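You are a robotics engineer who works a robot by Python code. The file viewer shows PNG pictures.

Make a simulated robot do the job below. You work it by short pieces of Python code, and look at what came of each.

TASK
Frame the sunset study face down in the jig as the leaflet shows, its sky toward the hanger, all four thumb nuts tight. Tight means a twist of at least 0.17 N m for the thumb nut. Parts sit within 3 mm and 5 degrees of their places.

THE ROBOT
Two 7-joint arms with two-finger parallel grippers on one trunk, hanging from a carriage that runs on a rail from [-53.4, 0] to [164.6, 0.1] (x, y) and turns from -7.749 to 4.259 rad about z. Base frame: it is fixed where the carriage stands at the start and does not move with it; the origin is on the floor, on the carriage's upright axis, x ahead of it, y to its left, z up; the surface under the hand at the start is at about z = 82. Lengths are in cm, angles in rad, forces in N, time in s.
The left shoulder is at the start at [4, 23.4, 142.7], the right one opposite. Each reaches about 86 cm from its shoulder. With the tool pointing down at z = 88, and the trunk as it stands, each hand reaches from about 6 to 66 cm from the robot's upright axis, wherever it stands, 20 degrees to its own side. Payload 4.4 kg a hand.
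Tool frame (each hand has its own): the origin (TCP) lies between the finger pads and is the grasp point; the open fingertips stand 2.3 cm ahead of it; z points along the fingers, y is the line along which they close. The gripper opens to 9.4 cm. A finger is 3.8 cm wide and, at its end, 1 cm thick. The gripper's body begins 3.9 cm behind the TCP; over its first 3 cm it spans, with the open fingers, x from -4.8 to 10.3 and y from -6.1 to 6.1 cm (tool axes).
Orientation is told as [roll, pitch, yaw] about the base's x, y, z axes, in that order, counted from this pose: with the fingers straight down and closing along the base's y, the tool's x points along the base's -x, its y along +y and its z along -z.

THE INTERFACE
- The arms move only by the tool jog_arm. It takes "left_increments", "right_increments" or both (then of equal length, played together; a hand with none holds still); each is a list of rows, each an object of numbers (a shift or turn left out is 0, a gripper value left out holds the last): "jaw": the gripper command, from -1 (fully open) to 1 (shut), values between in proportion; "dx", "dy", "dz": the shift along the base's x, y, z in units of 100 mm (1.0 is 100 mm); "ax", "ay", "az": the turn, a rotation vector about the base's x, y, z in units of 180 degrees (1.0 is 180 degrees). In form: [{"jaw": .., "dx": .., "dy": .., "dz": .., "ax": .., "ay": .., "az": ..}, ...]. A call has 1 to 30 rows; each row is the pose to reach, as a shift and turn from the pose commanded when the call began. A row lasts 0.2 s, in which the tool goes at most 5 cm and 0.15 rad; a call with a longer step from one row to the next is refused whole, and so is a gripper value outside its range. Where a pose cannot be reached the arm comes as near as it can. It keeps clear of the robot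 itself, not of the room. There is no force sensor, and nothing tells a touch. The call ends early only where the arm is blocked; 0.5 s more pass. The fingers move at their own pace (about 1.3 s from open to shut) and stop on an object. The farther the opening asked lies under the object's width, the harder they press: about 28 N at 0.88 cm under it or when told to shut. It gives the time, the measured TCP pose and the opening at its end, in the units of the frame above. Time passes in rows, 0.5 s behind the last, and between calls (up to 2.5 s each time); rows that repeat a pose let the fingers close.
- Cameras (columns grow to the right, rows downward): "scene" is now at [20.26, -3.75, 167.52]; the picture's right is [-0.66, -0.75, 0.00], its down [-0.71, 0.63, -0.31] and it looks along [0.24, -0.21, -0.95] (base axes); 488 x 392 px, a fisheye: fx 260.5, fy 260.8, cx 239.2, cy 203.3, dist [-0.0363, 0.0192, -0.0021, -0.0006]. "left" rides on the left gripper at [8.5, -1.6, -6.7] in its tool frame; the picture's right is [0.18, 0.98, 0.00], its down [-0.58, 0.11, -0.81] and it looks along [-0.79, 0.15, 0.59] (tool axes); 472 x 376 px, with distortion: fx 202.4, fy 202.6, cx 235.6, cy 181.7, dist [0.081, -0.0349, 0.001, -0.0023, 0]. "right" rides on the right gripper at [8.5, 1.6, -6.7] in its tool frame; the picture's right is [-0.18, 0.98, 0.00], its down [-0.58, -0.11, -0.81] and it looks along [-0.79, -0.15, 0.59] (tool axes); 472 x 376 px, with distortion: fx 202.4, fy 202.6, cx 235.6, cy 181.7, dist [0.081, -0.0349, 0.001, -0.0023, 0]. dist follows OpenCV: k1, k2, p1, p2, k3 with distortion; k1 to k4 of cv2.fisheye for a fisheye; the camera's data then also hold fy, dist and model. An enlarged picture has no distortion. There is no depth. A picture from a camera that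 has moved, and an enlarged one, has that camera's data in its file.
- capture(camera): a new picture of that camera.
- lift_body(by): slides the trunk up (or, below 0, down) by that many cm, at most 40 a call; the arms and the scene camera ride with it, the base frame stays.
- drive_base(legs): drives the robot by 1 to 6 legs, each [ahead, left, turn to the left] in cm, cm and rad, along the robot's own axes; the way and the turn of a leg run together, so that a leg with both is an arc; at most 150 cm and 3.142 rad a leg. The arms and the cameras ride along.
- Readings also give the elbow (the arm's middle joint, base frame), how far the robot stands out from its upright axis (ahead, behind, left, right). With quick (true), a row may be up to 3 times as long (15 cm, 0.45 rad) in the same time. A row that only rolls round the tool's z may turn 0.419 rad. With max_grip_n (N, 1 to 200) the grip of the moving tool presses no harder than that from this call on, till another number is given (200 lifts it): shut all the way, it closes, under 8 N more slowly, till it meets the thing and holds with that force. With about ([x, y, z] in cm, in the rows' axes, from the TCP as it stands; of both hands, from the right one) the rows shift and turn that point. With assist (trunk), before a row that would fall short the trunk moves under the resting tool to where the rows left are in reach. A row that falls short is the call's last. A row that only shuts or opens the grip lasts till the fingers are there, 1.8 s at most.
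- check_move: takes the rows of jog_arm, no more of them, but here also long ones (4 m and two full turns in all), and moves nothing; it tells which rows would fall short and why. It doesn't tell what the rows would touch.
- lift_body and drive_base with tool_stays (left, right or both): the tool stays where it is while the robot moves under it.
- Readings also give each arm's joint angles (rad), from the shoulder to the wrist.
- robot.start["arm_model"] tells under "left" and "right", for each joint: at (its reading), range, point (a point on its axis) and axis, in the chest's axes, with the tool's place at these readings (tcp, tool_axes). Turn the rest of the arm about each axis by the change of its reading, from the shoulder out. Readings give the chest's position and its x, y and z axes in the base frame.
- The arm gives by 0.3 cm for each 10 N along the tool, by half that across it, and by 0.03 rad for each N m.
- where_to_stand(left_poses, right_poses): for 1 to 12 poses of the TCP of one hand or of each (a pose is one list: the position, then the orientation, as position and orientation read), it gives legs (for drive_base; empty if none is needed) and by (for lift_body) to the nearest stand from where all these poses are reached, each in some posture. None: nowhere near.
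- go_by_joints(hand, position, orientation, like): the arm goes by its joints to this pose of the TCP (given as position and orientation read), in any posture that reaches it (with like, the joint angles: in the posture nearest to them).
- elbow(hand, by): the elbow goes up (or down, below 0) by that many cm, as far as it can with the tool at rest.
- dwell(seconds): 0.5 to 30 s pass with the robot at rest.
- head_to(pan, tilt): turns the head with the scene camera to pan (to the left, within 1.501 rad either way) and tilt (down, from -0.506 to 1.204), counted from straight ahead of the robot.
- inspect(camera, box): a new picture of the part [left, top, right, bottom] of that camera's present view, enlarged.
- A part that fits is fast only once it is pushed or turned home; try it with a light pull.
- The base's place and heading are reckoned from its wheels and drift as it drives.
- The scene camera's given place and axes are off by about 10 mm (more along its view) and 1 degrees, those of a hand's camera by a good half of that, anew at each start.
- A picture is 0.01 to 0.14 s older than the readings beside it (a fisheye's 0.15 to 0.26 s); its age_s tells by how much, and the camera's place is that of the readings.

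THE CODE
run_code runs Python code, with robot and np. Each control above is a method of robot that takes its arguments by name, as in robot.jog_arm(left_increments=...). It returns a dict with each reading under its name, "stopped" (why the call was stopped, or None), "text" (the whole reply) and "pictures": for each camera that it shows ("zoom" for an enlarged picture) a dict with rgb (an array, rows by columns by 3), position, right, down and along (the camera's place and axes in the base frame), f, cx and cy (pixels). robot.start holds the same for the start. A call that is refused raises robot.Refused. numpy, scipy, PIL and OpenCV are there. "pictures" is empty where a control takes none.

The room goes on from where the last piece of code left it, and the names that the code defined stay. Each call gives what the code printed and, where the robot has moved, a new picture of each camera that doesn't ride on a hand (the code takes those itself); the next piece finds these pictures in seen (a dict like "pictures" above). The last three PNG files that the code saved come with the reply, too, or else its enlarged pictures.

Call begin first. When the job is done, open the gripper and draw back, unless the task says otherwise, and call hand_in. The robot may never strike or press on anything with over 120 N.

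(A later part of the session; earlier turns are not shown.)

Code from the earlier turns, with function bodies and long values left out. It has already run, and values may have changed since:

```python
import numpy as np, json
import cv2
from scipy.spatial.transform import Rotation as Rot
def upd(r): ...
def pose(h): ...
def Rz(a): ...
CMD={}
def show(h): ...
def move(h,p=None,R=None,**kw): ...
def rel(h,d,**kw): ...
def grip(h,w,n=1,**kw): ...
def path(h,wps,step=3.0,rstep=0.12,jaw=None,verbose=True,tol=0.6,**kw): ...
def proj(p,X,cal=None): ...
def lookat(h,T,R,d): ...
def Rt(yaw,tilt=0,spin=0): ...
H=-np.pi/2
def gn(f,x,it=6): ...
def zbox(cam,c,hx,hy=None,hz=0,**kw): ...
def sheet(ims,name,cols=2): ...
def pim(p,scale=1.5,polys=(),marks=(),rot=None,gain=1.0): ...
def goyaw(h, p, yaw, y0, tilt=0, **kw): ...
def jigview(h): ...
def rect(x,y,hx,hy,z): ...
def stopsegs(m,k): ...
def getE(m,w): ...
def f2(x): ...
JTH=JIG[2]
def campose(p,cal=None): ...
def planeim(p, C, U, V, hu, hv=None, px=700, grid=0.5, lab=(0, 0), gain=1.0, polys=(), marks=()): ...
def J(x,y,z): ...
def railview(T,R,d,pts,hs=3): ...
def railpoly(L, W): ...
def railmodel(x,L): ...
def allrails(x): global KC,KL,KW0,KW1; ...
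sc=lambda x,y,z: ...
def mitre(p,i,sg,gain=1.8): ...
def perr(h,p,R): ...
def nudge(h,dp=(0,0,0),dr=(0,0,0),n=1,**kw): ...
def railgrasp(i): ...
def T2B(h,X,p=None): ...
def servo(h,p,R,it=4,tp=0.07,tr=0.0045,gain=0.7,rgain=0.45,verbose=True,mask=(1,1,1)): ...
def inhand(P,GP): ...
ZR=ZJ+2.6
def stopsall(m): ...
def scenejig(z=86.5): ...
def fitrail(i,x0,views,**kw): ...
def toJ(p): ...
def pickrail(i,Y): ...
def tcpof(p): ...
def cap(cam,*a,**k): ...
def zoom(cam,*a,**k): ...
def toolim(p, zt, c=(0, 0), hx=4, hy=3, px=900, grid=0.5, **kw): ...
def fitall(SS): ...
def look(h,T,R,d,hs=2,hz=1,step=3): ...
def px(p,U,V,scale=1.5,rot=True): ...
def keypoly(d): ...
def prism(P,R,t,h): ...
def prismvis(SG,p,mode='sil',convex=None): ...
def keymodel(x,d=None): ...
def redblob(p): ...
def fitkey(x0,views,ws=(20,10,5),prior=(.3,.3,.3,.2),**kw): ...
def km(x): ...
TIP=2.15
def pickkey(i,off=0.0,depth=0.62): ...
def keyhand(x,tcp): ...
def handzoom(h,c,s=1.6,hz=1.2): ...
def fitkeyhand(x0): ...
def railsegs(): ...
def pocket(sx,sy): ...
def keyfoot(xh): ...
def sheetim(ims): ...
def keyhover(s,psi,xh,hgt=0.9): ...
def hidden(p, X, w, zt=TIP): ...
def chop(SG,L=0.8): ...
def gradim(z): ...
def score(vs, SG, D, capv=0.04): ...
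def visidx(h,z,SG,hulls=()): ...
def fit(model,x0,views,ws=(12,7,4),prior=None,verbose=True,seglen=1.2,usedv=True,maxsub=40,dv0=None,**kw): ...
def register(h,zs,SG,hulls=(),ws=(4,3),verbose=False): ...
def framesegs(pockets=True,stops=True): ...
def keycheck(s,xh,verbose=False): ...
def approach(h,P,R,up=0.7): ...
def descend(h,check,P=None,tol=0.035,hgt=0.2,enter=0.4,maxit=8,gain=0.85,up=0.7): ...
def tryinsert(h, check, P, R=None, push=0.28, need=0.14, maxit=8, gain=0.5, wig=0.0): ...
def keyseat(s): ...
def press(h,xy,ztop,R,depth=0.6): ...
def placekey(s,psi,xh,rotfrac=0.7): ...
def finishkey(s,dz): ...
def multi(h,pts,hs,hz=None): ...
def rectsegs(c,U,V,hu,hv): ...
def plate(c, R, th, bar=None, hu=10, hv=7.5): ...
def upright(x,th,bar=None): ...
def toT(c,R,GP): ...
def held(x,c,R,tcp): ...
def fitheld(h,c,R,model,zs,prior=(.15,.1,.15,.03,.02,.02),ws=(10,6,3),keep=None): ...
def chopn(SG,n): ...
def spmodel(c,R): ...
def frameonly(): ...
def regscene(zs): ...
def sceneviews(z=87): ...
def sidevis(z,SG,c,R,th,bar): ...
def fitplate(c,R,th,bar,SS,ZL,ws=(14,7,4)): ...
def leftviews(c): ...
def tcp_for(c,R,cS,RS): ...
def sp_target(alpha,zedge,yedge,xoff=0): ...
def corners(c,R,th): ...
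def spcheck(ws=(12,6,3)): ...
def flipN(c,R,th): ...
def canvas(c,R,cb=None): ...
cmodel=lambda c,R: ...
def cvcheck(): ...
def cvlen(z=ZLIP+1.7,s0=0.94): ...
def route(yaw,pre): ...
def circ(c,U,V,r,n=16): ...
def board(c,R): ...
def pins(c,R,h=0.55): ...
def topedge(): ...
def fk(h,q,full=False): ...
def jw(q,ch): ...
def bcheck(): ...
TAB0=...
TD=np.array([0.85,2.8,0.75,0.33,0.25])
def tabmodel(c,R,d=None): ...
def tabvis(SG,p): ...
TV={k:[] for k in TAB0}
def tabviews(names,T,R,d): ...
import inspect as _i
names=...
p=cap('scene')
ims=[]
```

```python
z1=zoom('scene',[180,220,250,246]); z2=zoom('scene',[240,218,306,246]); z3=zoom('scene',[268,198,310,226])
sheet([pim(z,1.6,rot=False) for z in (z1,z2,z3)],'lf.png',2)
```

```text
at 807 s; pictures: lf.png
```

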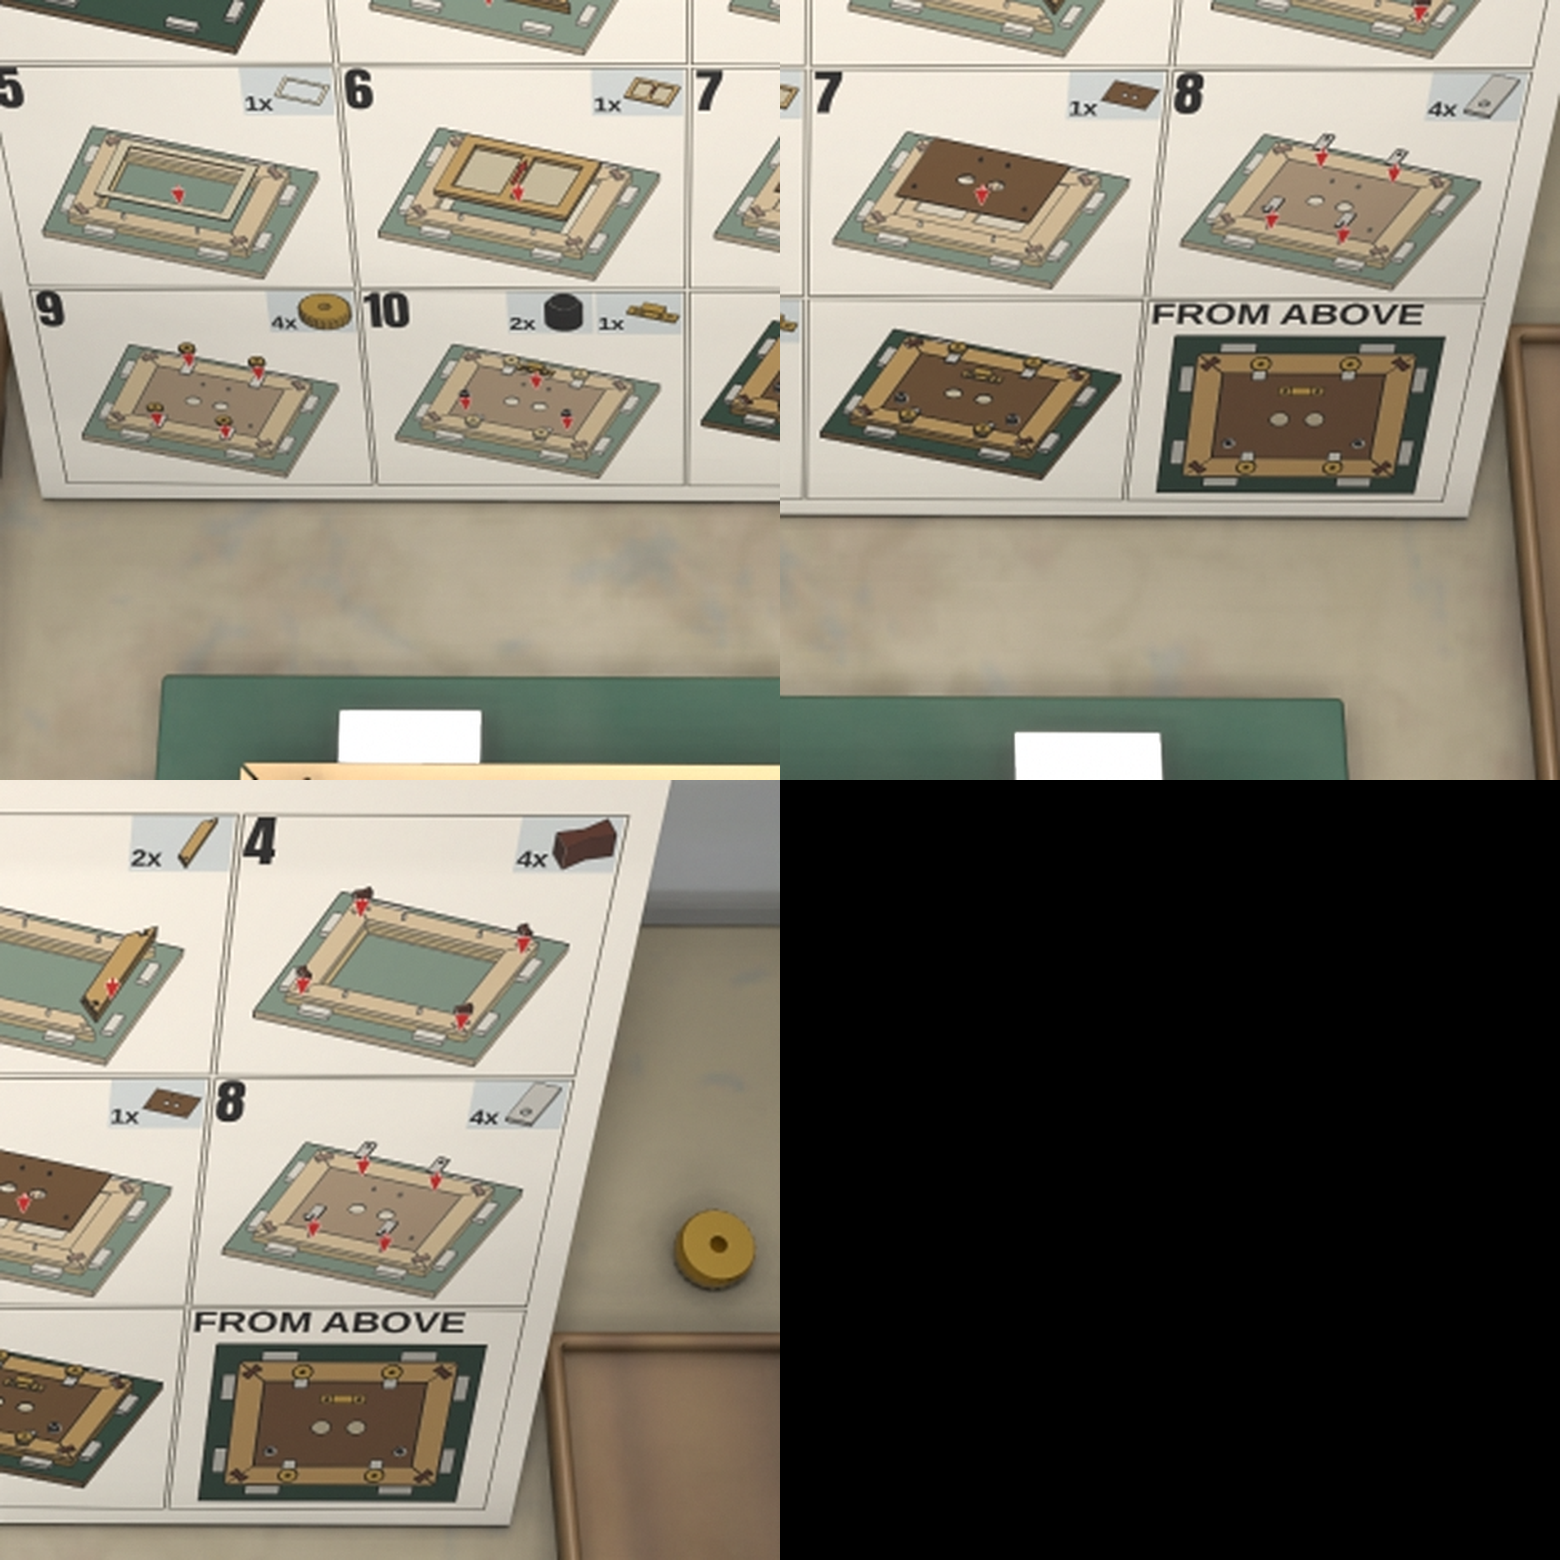

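```python
TAB={}; ims=[]
for k in 'ABCD':
    x0=np.r_[TAB0[k],0.85,2.8,0.75,0.33,0.3]
    m=lambda x:tabmodel(x[:3],Rz(x[3]),x[4:9])
    vs=[(z,tabvis(m(x0),z)) for z in TV[k]]
    x=fit(m,x0,vs,ws=(10,6,3),prior=[.2,.2,.1,.05,.05,.05,.03,.03,.1],seglen=0.5)
    TAB[k]=x
    ims+=[pim(z,0.8,polys=m(x)[i]) for z,i in vs]
sheet(ims,'tv.png',4)
```

```text
fit n 57 med 0.34 p90 0.87 [ 29.676 -28.993  82.885   2.385   0.869   2.715   0.771   0.341   0.482]
fit n 64 med 0.24 p90 1.04 [ 18.286 -26.702  82.914   1.411   0.87    2.783   0.771   0.338   0.   ]
fit n 58 med 0.42 p90 1.37 [ 12.186 -25.719  82.906  -0.81    0.809   2.774   0.738   0.323   0.522]
fit n 59 med 0.16 p90 0.66 [31.902 -6.963 82.455 -2.885  0.863  2.799  0.76   0.345  0.44 ]
at 807 s; pictures: tv.png
```

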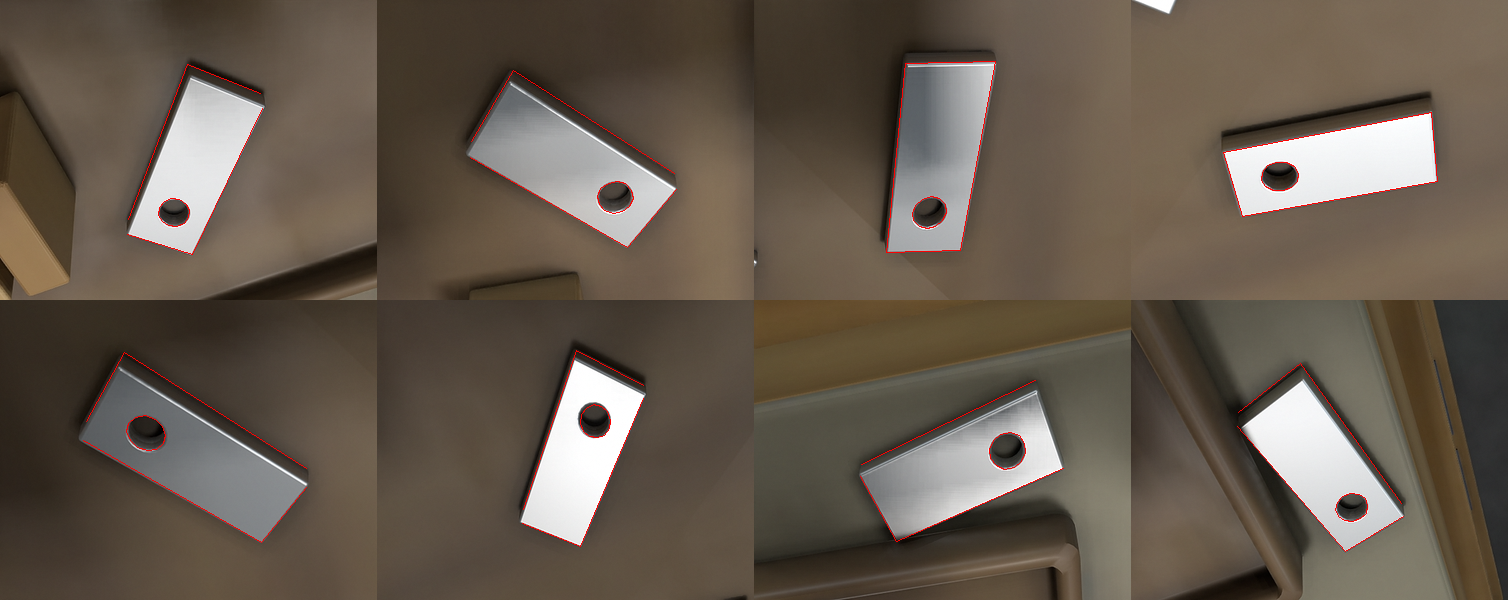

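```python
TD=[0.85,2.77,0.755,0.335,0.4]
move('left',[83,-21,98],Rt(-np.pi,0.3),verbose=False)
move('right',[34,-9,97],Rt(-0.4,0.1),verbose=False)
STUD={'NR':J(-5.5,9.27,ZR),'NL':J(5.5,9.27,ZR),'FR':J(-5.5,-9.27,ZR),'FL':J(5.5,-9.27,ZR)}
SV={k:[] for k in STUD}
T=STUD['NR']+[0,0,0.7]
for yaw,tilt in ((-0.3,0.0),(-np.pi/2,0.0)):
    R=Rt(yaw,tilt); print(lookat('right',T,R,16).round(1))
    SV['NR'].append(look('right',T,R,16,hs=1.2,hz=1.0))
b=cap('right')
sheet([pim(z,1.5,marks=[STUD['NR'],STUD['NR']+[0,0,1.35]]) for z in SV['NR']]+[pim(b,1.5)],'s.png',2)
```

```text
[ 51.3 -13.7  94.8]
[ 49.9 -14.4  94.8]
at 815 s; pictures: scene, s.png
```

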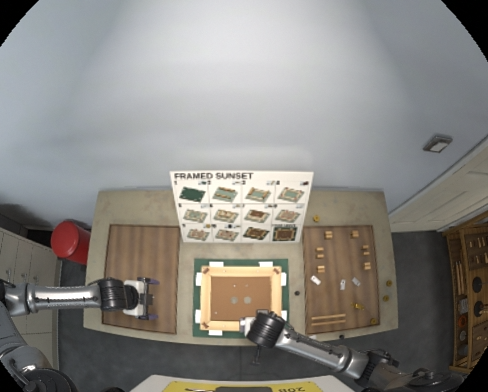

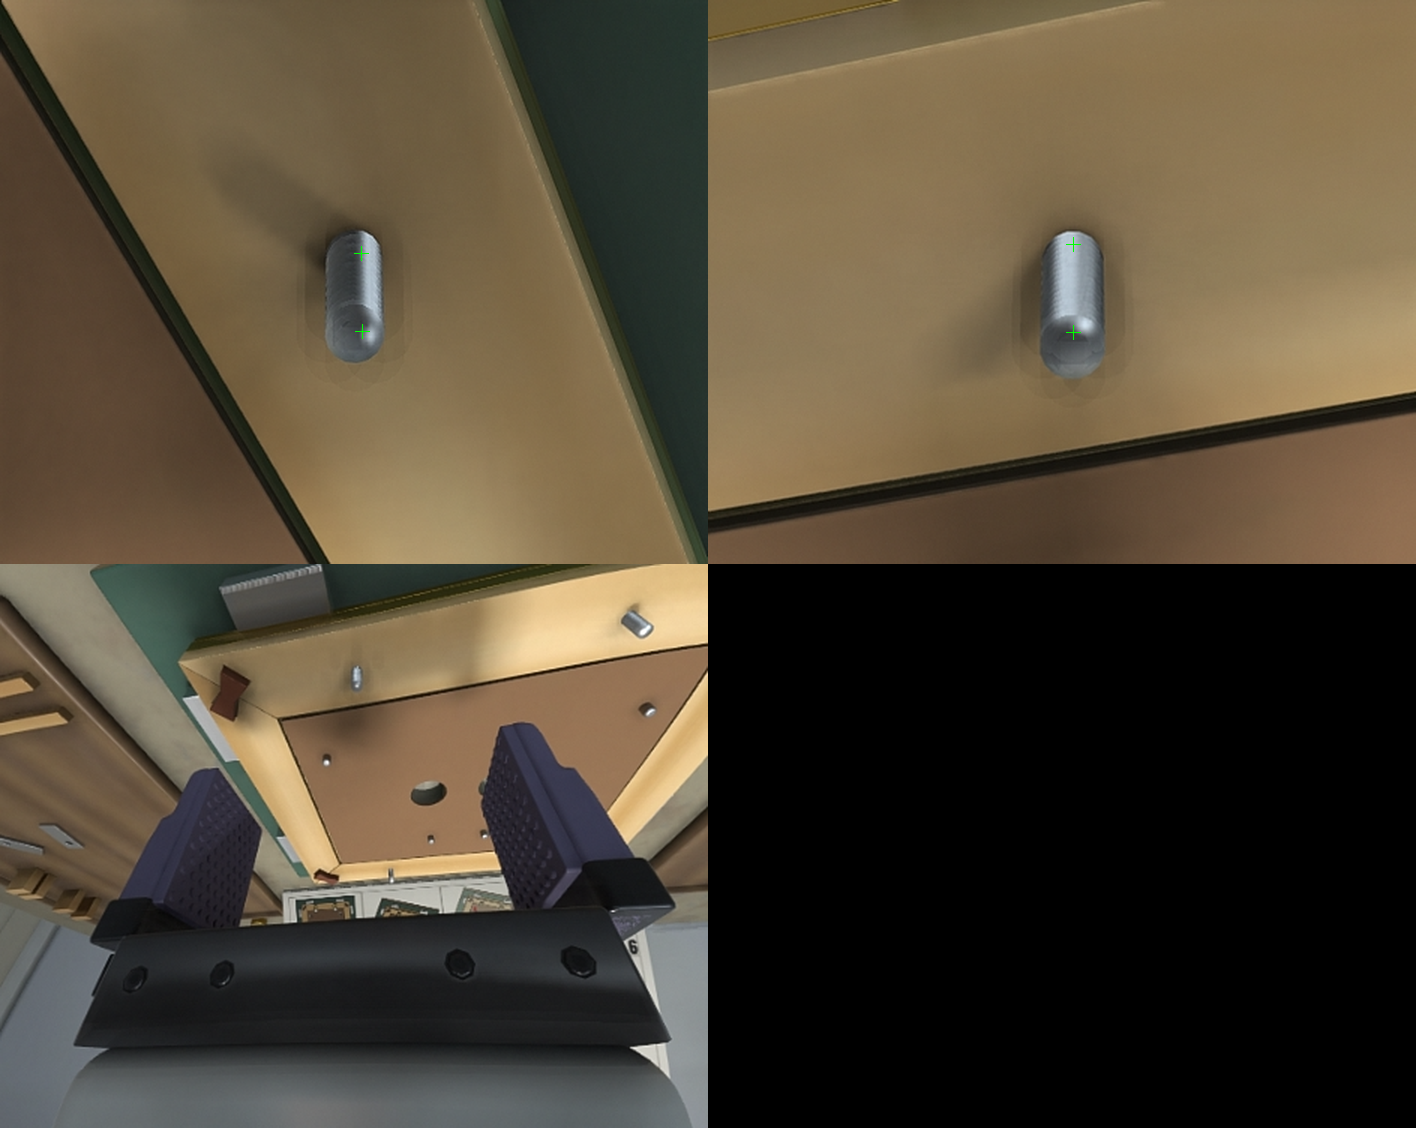

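```python
zs=[zbox('right',STUD[k]+[0,0,0.7],0.9,0.9,0.9,base=b) for k in ('NL','FR')]
bl=cap('left'); zs+=[zbox('left',STUD[k]+[0,0,0.7],0.9,0.9,0.9,base=bl) for k in ('NL','FL')]
ims=[]
for z,k in zip(zs,('NL','FR','NL','FL')):
    o,_=campose(z); d=STUD[k]-o; d[2]=0; d/=np.linalg.norm(d); U=np.cross(d,[0,0,1])
    ims.append(planeim(z,STUD[k]+[0,0,0.8],U,[0,0,1],1.2,1.2,px=600,grid=0.2,lab=(0,0.8),gain=1.2))
    v=STUD[k]-o; print(k,'elev',np.degrees(np.arctan2(-v[2],np.hypot(*v[:2]))).round(1),np.linalg.norm(v).round(1))
sheet(ims,'s.png',2)
sheet([pim(z,1.5) for z in zs],'s2.png',2)
```

```text
NL elev 50.8 18.9
FR elev 29.9 29.3
NL elev 25.8 35.4
FL elev 24.5 37.2
at 815 s; pictures: s.png, s2.png
```

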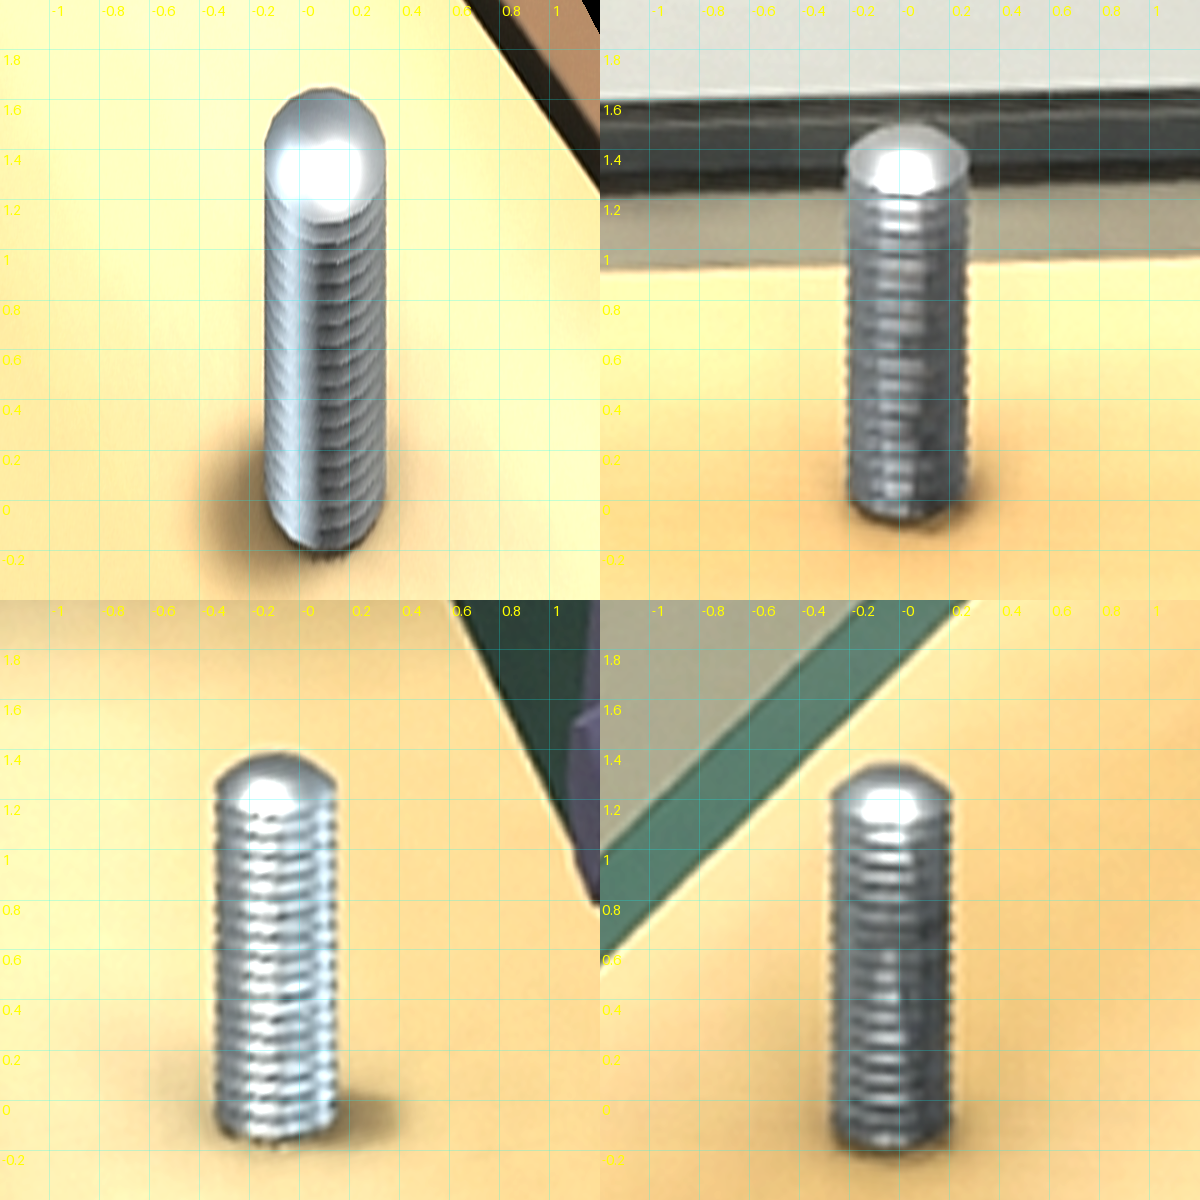

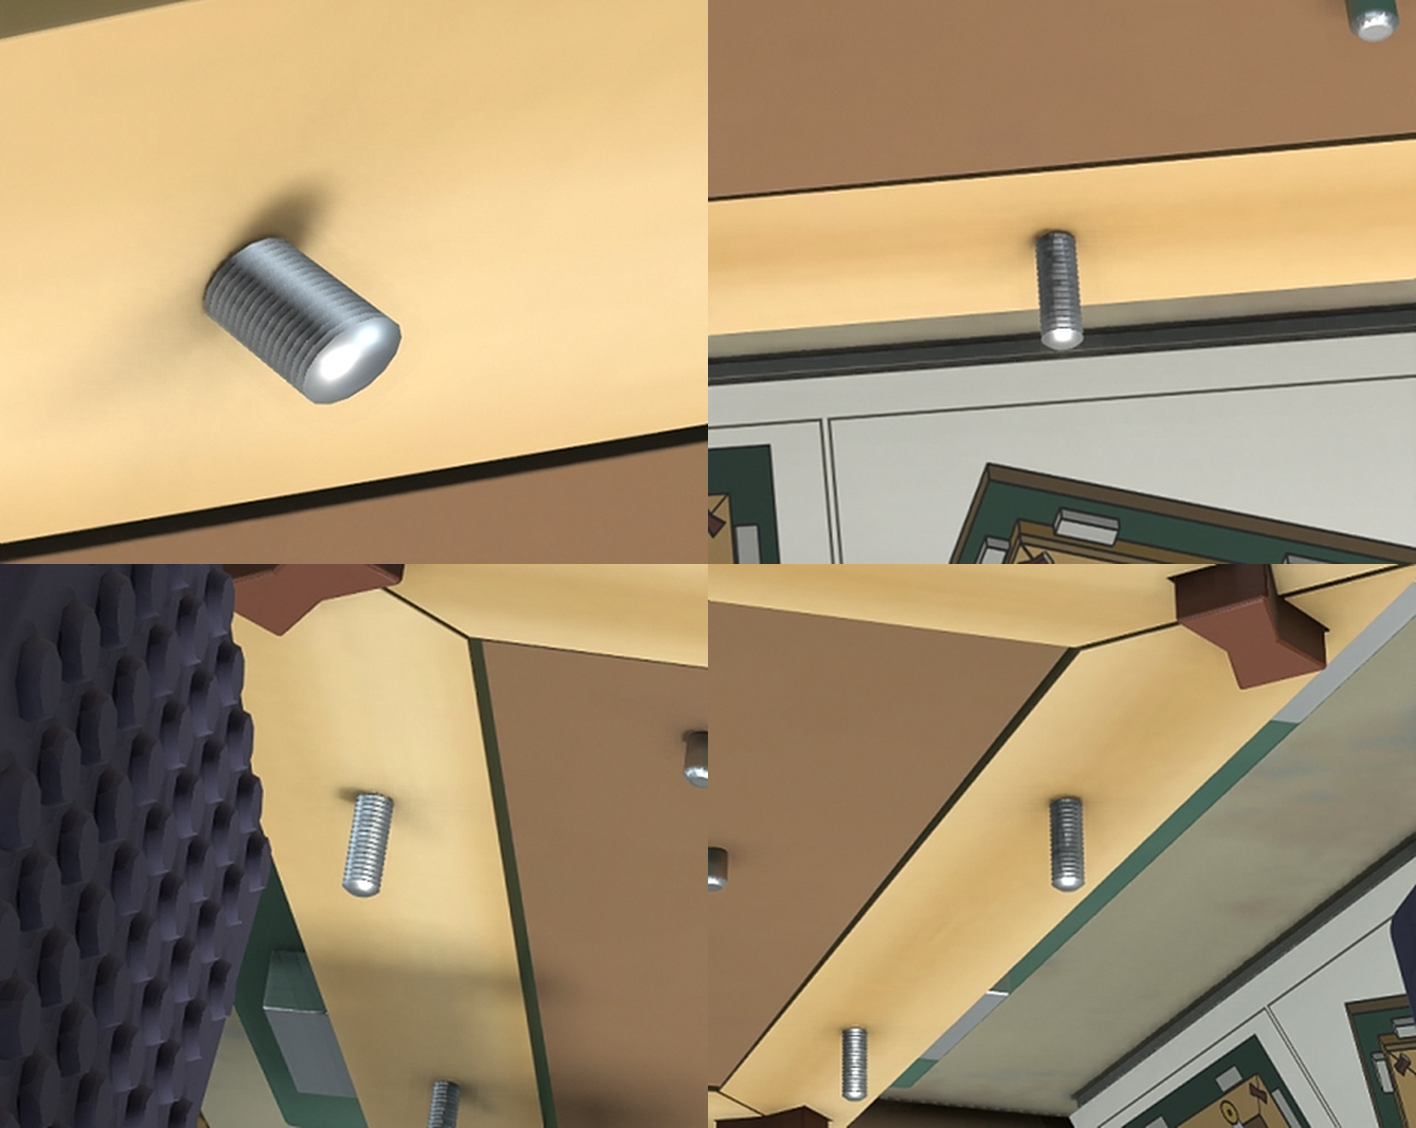

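```python
def tabvis2(SG,p):
    return list(range(4))+list(range(12,24))
def fittab(x0,zs,prior=(.15,.15,.03,.04),usedv=False,ws=(8,4,3)):
    m=lambda x:tabmodel(x[:3],Rz(x[3]))
    SG=m(np.array(x0[:4]))
    vs=[(z,[k for k in tabvis2(SG,z) if k in visidx(z['cam'],z,SG)]) for z in zs]
    x=fit(m,np.array(x0[:4]),vs,ws=ws,prior=prior,seglen=0.5,usedv=usedv)
    return x,sheetim([pim(z,1.5,polys=m(x)[i]) for z,i in vs])
for k in 'ABCD':
    m=lambda x:tabmodel(x[:3],Rz(x[3]),np.r_[x[4:8],0.4])
    x0=np.r_[TAB[k][:4],TD[:4]]
    x=fit(m,x0,[(z,tabvis2(None,z)) for z in TV[k]],ws=(4,3),prior=[.2,.2,.1,.05,.05,.05,.03,.03],seglen=0.5); TAB[k]=x[:4]
HX=1.75
def tabtcp(x,zt):
    R=Rt(x[3]); return np.r_[x[:2]-HX*R[:2,0],zt],R
grip('right',2.8,n=1)
p,R=tabtcp(TAB['B'],82.6+TIP+2.0)
goyaw('right',p+[0,0,8],TAB['B'][3],-np.pi/2,verbose=False)
move('right',p,R,verbose=False); servo('right',p,R)
z=zbox('right',TAB['B'][:3]+Rz(TAB['B'][3])@[1,0,0],2.2,2.2,0.5)
x,im=fittab(TAB['B'],[z]); im.save('s.png')
```

```text
fit n 61 med 0.28 p90 0.67 [ 29.69  -28.962  82.923   2.38    0.868   2.763   0.769   0.34 ]
fit n 64 med 0.24 p90 1.04 [ 18.268 -26.68   82.957   1.411   0.867   2.776   0.769   0.337]
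fit n 54 med 0.31 p90 0.89 [ 12.165 -25.726  82.927  -0.807   0.861   2.763   0.767   0.346]
fit n 64 med 0.16 p90 0.55 [31.917 -6.947 82.466 -2.889  0.855  2.768  0.778  0.343]
right grip 2.79 None
right at [ 18.58 -24.95  86.74] err [-0.03 -0.    0.01] [ 0.0025 -0.0034 -0.0016] bias [0.08 0.11 0.11]
fit n 21 med 0.63 p90 1.67 [ 18.359 -26.698  82.996   1.403]
at 824 s; pictures: scene, s.png
```

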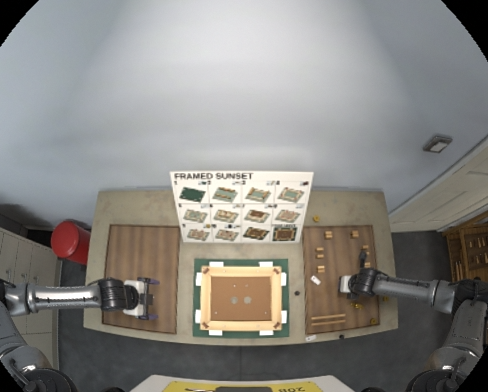

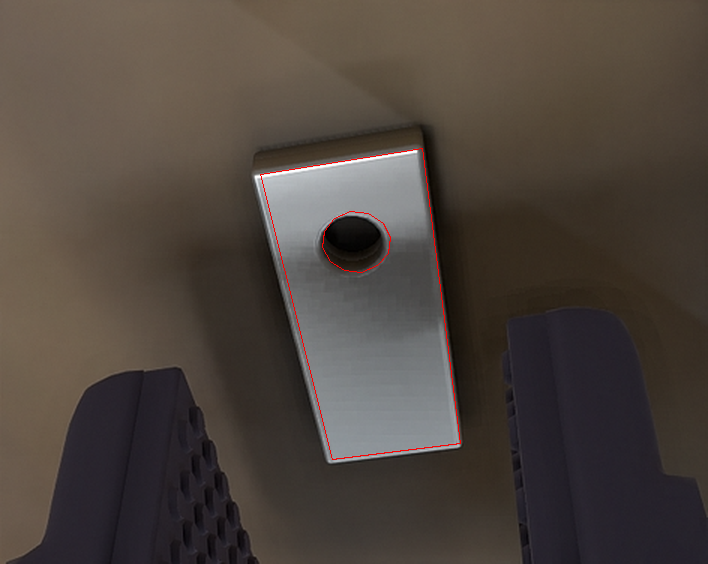

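```python
TD=[0.86,2.77,0.77,0.34,0.35]
xB=(np.array(TAB['B'])+x)/2
p,R=tabtcp(xB,82.6+TIP+0.06)
move('right',p+[0.08,0.08,0.5],R,step=0.8,verbose=False); servo('right',p+[0,0,0.3],R); nudge('right',[0,0,-0.3],n=2); show('right')
z0=handzoom('right',[1.0,0,TIP],2.0,0.4)
grip('right',0,n=1,max_grip_n=20); upd(robot.dwell(seconds=0.5)); show('right')
z1=handzoom('right',[1.0,0,TIP],2.0,0.4)
rel('right',[0,0,3],step=1.0)
z2=handzoom('right',[1.0,0,TIP],2.0,0.4)
sheet([pim(z,1.5,gain=1.3) for z in (z0,z1,z2)],'s.png',2)
```

```text
right at [ 18.7  -25.14  85.17] err [-0.1   0.18 -0.06] [ 0.0023  0.0017 -0.0039] bias [ 0.02  0.21 -0.06]
right p [ 18.68 -24.82  84.82] o [-0.003  0.002  1.411] w 2.79 q [ 0.52  0.99 -1.7   1.62  0.65 -0.7  -1.86] t 828.6
right grip 1.52 None
right p [ 18.68 -24.83  84.83] o [-0.002  0.     1.411] w 1.51 q [ 0.52  0.99 -1.71  1.62  0.65 -0.7  -1.86] t 830.1
right p [ 18.94 -25.05  87.89] o [-0.002  0.     1.411] w 1.51 q [ 0.57  1.05 -1.74  1.73  0.65 -0.74 -1.84] t 831.2
at 831 s; pictures: scene, s.png
```

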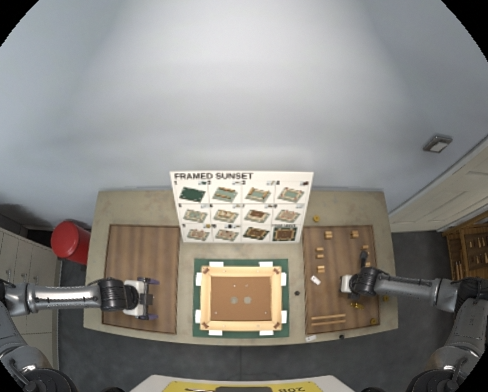

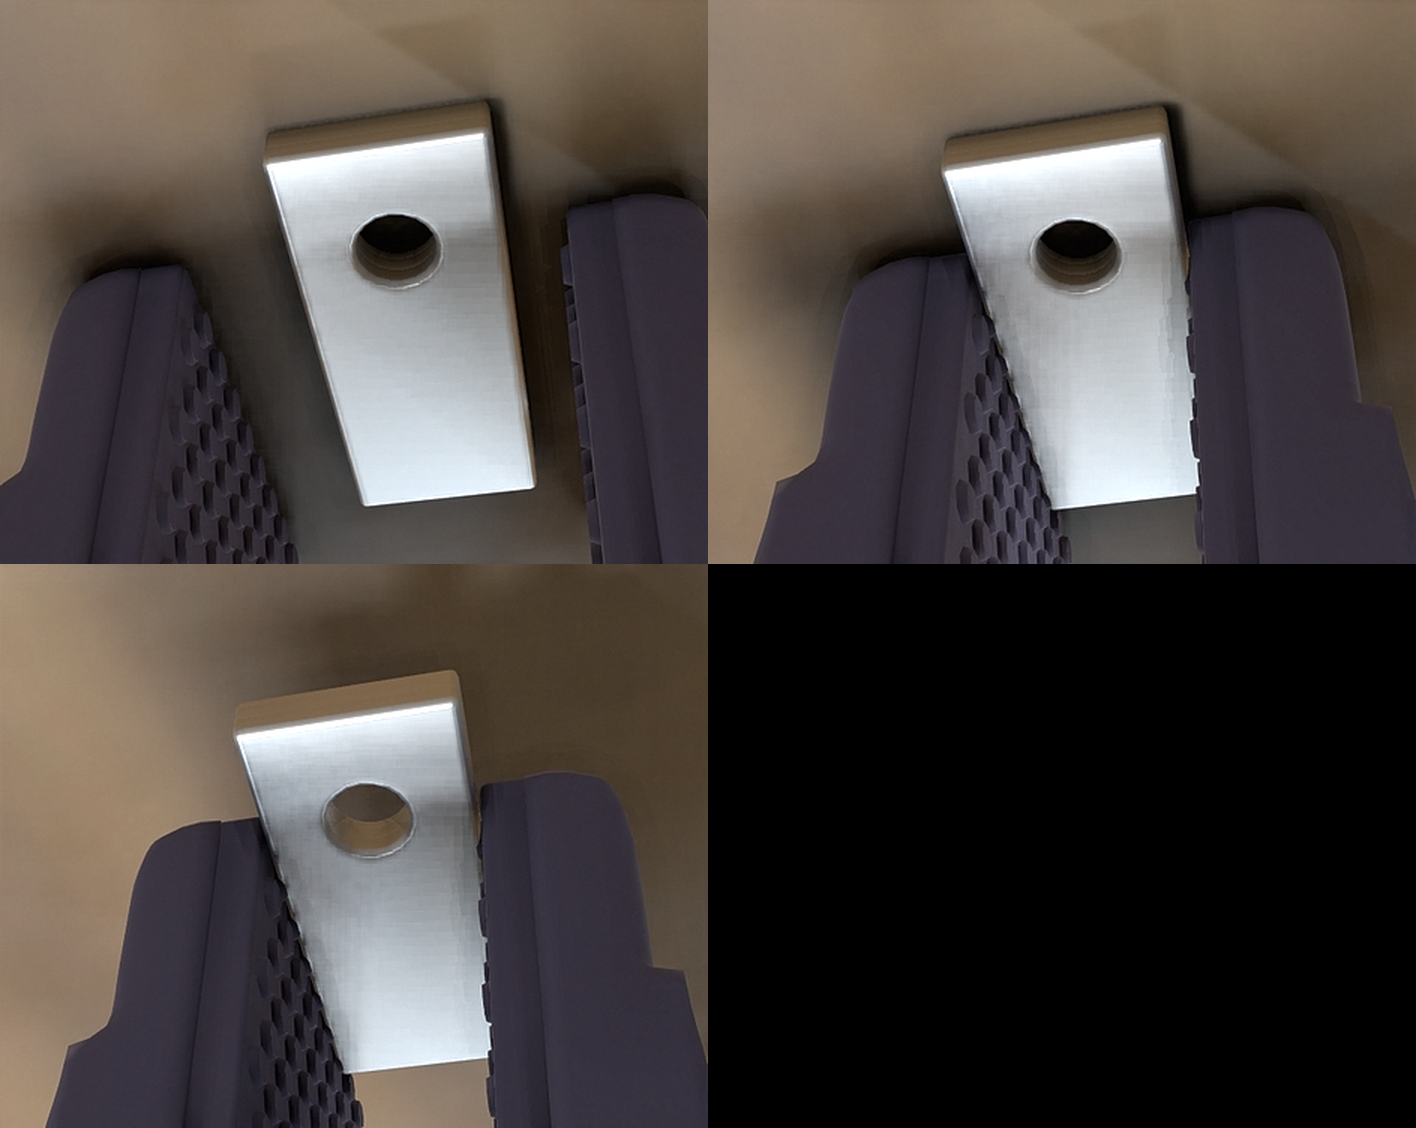

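```python
RF=np.diag([-1.,1,-1])
def heldtab(h,z,c0,R0_=None,prior=(.15,.1,.03,.02,.02,.03)):
    R0_=RF if R0_ is None else R0_
    tcp=z['tcp']; m=lambda x:tabmodel(*held(x,np.array(c0),R0_,tcp))
    idx=[1,2,3]+list(range(12,24))+[0]
    SGf=lambda x:np.concatenate([m(x),m(x)[[1,3]]])
    def mm(x):
        S=m(x); a=S[1]; b=S[3]
        return np.concatenate([S,[[a[1],a[1]+0.24*(a[0]-a[1])],[b[0],b[0]+0.24*(b[1]-b[0])]]])
    idx=[0,2,24,25]+list(range(12,24))
    x=fit(mm,np.zeros(6),[(z,idx)],ws=(12,6,3),prior=prior,usedv=False,seglen=0.3)
    return np.array(c0)+x[:3],Rot.from_rotvec(x[3:6]).as_matrix()@R0_,pim(z,1.5,polys=mm(x)[idx],gain=1.3)
cT,RT_,im1=heldtab('right',z2,[1.85,0,1.88]); print(cT.round(3),Rot.from_matrix(RT_@RF.T).as_rotvec().round(3))
def studmodel(c,o,r=0.243,hs=(0.03,1.28),top=True):
    c=np.array(c,float); d=c-o; d[2]=0; d/=np.linalg.norm(d); U=np.cross(d,[0,0,1]); Z=np.array([0,0,1.])
    S=[]; hh=np.linspace(hs[0],hs[1],6)
    for s in (-1,1): S+=[[c+s*r*U+a*Z,c+s*r*U+b*Z] for a,b in zip(hh[:-1],hh[1:])]
    a=np.linspace(-1.25,1.25,6); P=[c-r*np.cos(t)*d+r*np.sin(t)*U for t in a]; S+=[[P[i],P[i+1]] for i in range(5)]
    P=[c+r*np.cos(t)*d+r*np.sin(t)*U+1.33*Z for t in a]; S+=[[P[i],P[i+1]] for i in range(5)]
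    return np.array(S)
def fitstud(c0,zs,hulls=None,prior=(.2,.2,.02),ws=(12,6,3),usedv=False,mk=studmodel,verbose=True):
    os_=[campose(z)[0] for z in zs]; m=lambda x:np.concatenate([mk(x,o) for o in os_]); SG=m(np.array(c0)); n=len(SG)//len(zs)
    def views(SG): return [(z,[k+i*n for k in visidx(z['cam'],z,SG[i*n:(i+1)*n],hulls[i] if hulls else ())]) for i,z in enumerate(zs)]
    vs=views(SG)
    # coarse search
    g=np.arange(-0.3,0.301,0.02); D_=np.array([[a,b,0] for a in g for b in g]); sc=score(vs,SG,D_); sc=sc/sc.max()-0.003*((D_/0.07)**2).sum(1)
    c1=np.array(c0)+D_[np.argmax(sc)]; vs=views(m(c1))
    x=fit(m,c1,vs,ws=(4,3),prior=prior,usedv=usedv,seglen=0.3,verbose=verbose,thr=1.5)
    return x,[pim(z,1.5,polys=m(x)[i],gain=1.2) for z,i in vs]
def tabhull(z,c,R):
    S=tabmodel(*held(np.zeros(6),c,R,z['tcp'])); return S[:8].reshape(-1,3)
def tabgoal(s,zb,ang,c,R):
    # hole bottom at height zb over stud s
    Q=Rt(ang); return np.r_[s[:2],zb+TD[4]]-Q@c,Q
k='FR'; ang=np.pi/2+JTH
p,R=tabgoal(STUD[k],ZR+1.4+1.0,ang,cT,RT_)
path('right',[(np.r_[CMD['right'][0][:2],96],CMD['right'][1]),(np.r_[p[:2],96],R)],verbose=False)
move('right',p,R,step=1.5,verbose=False); servo('right',p,R)
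z=zbox('right',STUD[k]+[0,0,1.2],1.3,1.3,1.5)
s,ims=fitstud(STUD[k],[z],[[tabhull(z,cT,RT_)]]); print((s-STUD[k]).round(2))
sheet([im1]+ims,'s.png')
```

```text
fit n 28 med 0.52 p90 1.07 [ 0.059 -0.    -0.016  0.002 -0.009 -0.004]
[ 1.909 -0.     1.864] [ 0.002 -0.009 -0.004]
right at [ 50.22 -29.71  91.13] err [-0.05 -0.01  0.01] [ 0.002   0.002  -0.0039] bias [ 0.03  0.09 -0.  ]
fit n 11 med 0.22 p90 0.42 [ 50.138 -31.533  86.531]
[-0.04  0.1   0.  ]
at 837 s; pictures: scene, s.png
```

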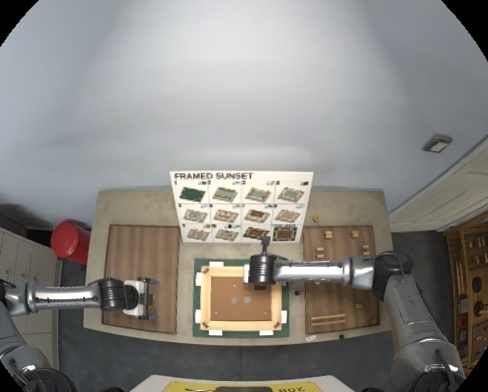

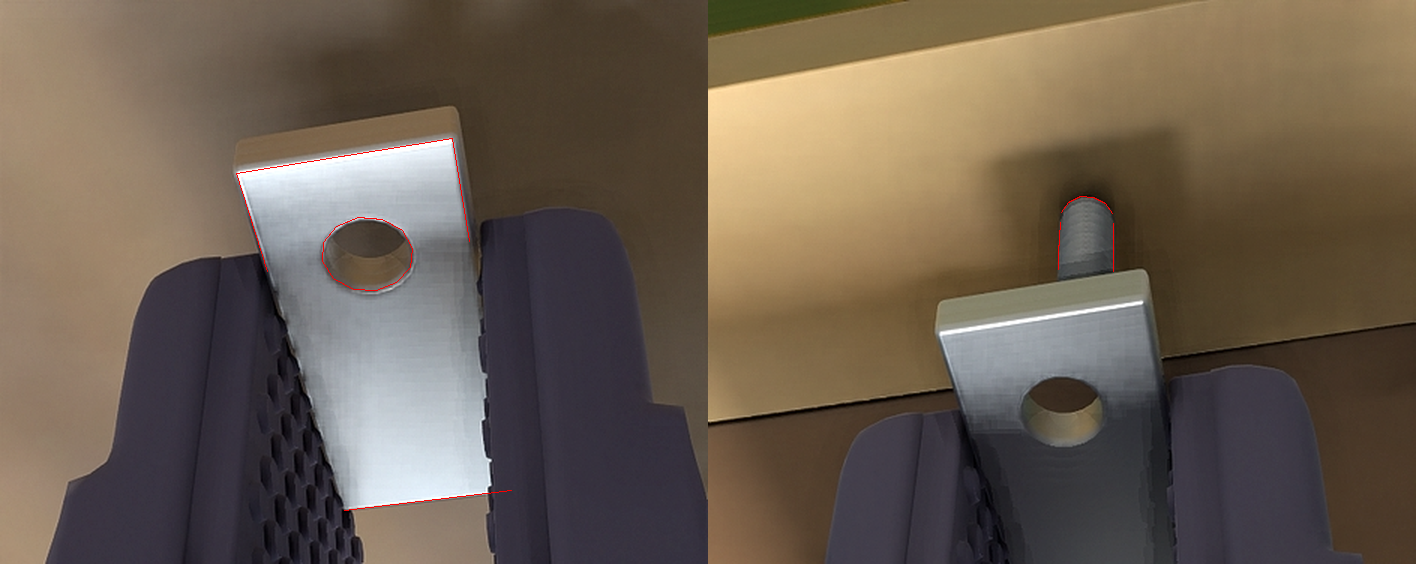

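```python
def visidx2(z,SG,hulls=(),m=5):
    Ht,Wd=z['rgb'].shape[:2]; HH=[cv2.convexHull(proj(z,P).astype(np.float32)) for P in hulls]; idx=[]
    for k,(A,B) in enumerate(SG):
        q=proj(z,np.array([A,B]))
        if q.min()<8 or q[:,0].max()>Wd-8 or q[:,1].max()>Ht-8: continue
        if any(cv2.pointPolygonTest(hh,tuple(map(float,qq)),True)>-m for hh in HH for qq in q): continue
        idx.append(k)
    return idx
def fingerhulls(z,w):
    o,R=z['tcp']; return [np.array([o+R@[a*1.85,s*(w/2+b),c] for a in(-1,1) for b in (0,1.0) for c in (-3,TIP)]) for s in(-1,1)]
def fitstud(c0,zs,hulls=None,prior=(.2,.2,.01),usedv=False,mk=studmodel,verbose=True,rng=0.3):
    os_=[campose(z)[0] for z in zs]; m=lambda x:np.concatenate([mk(x,o) for o in os_]); SG=m(np.array(c0)); n=len(SG)//len(zs)
    def views(SG): return [(z,[k+i*n for k in visidx2(z,SG[i*n:(i+1)*n],hulls[i] if hulls else ())]) for i,z in enumerate(zs)]
    vs=views(SG)
    g=np.arange(-rng,rng+.001,0.02); D_=np.array([[a,b,0] for a in g for b in g]); sc=score(vs,SG,D_); sc=sc/sc.max()-0.003*((D_/0.07)**2).sum(1)
    c1=np.array(c0)+D_[np.argmax(sc)]; vs=views(m(c1))
    x=fit(m,c1,vs,ws=(4,3),prior=prior,usedv=usedv,seglen=0.3,verbose=verbose,thr=1.0)
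    return x,[pim(z,1.5,polys=m(x)[i],gain=1.2) for z,i in vs]
def tabcheck(k,h='right'):
    z=handzoom(h,cT+[0.4,0,0.8],1.0,0.9); hc,hR=held(np.zeros(6),cT,RT_,z['tcp'])
    s,ims=fitstud(STUD[k],[z],[[tabhull(z,cT,RT_)]+fingerhulls(z,1.5)],verbose=False)
    e=np.r_[s[:2]-hc[:2],ZR+1.4-(hc[2]-TD[4])]; print('e',e.round(3),'stud',(s-STUD[k]).round(2),'ang',round(np.arctan2(hR[1,0],hR[0,0]),3))
    return e,ims[0]
STUD['FR']=s*[1,1,0]+[0,0,ZR]
p,R=tabgoal(STUD[k],ZR+1.4+0.3,ang,cT,RT_)
move('right',p,R,step=0.4,verbose=False); servo('right',p,R)
ims=[]
for i in range(3):
    e,im=tabcheck(k); ims.append(im)
    if np.hypot(*e[:2])<0.04: break
    nudge('right',[e[0]*0.7,e[1]*0.7,0])
zl=zbox('left',STUD[k]+[0,0,1.2],1.5,1.5,1.3); ims.append(pim(zl,1.5,rot=True))
sheet(ims,'s.png')
```

```text
right at [ 50.22 -29.72  90.33] err [-0.09  0.1   0.11] [ 0.001   0.003  -0.0029] bias [-0.29  0.07  0.03]
e [-0.029  0.017 -0.215] stud [-0.12 -0.07  0.  ] ang 1.583
at 839 s; pictures: scene, s.png
```

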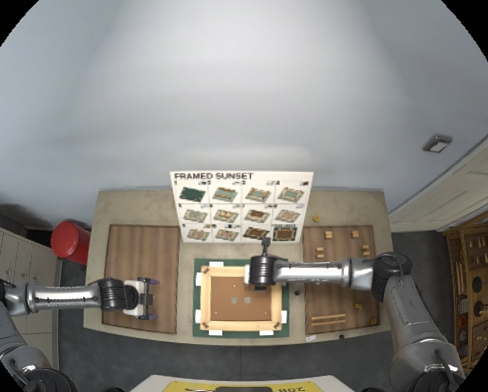

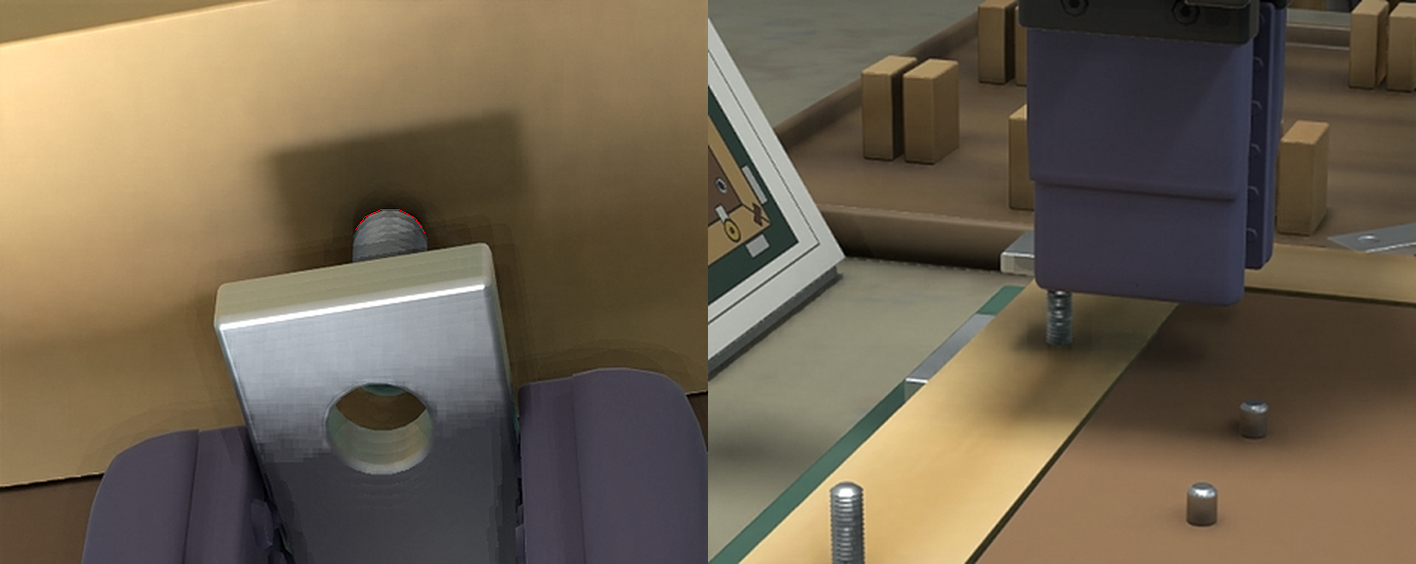

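```python
nudge('right',[0,0,-0.45],n=4); e,im=tabcheck(k); show('right'); im.save('s.png')
```

```text
e [0.069 0.037 0.176] stud [-0.1   0.03  0.  ] ang 1.582
right p [ 49.91 -29.69  89.86] o [-0.003  0.001  1.576] w 1.51 q [ 0.64  0.4  -1.69  1.66  0.63 -1.24 -1.68] t 840.9
at 841 s; pictures: scene, s.png
```

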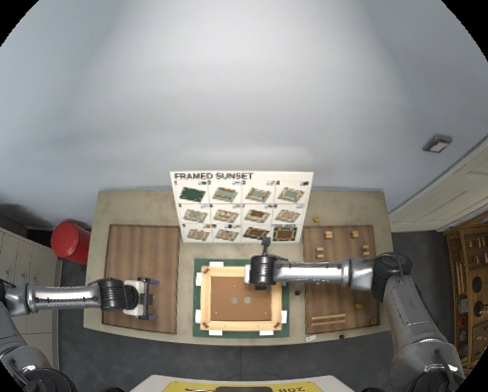

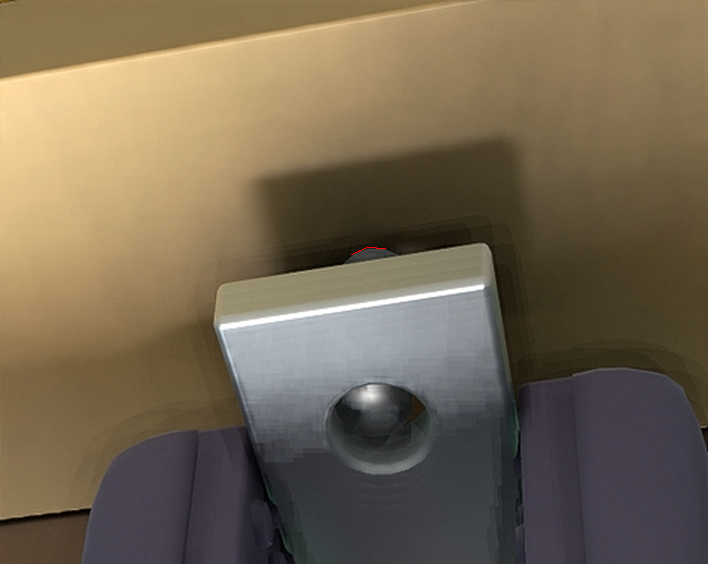

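```python
nudge('right',[0.1,0.03,-0.6],n=4); show('right'); z1=handzoom('right',cT+[0,0,0],1.4,0.9)
zt=ZR+TD[4]+cT[2]
nudge('right',[0,0,zt-pose('right')[0][2]-0.03],n=4); show('right'); print(zt)
z2=handzoom('right',cT+[-0.5,0,0],2.2,0.9)
sheet([pim(z,1.5,gain=1.2,polys=frameonly()) for z in (z1,z2)],'s.png')
```

```text
right p [ 50.15 -29.78  89.37] o [-0.001  0.003  1.576] w 1.51 q [ 0.63  0.4  -1.69  1.63  0.62 -1.23 -1.68] t 842.1
right p [ 50.13 -29.68  88.73] o [-0.003  0.001  1.576] w 1.51 q [ 0.63  0.39 -1.7   1.61  0.62 -1.21 -1.68] t 843.3
88.74415975061713
at 843 s; pictures: scene, s.png
```

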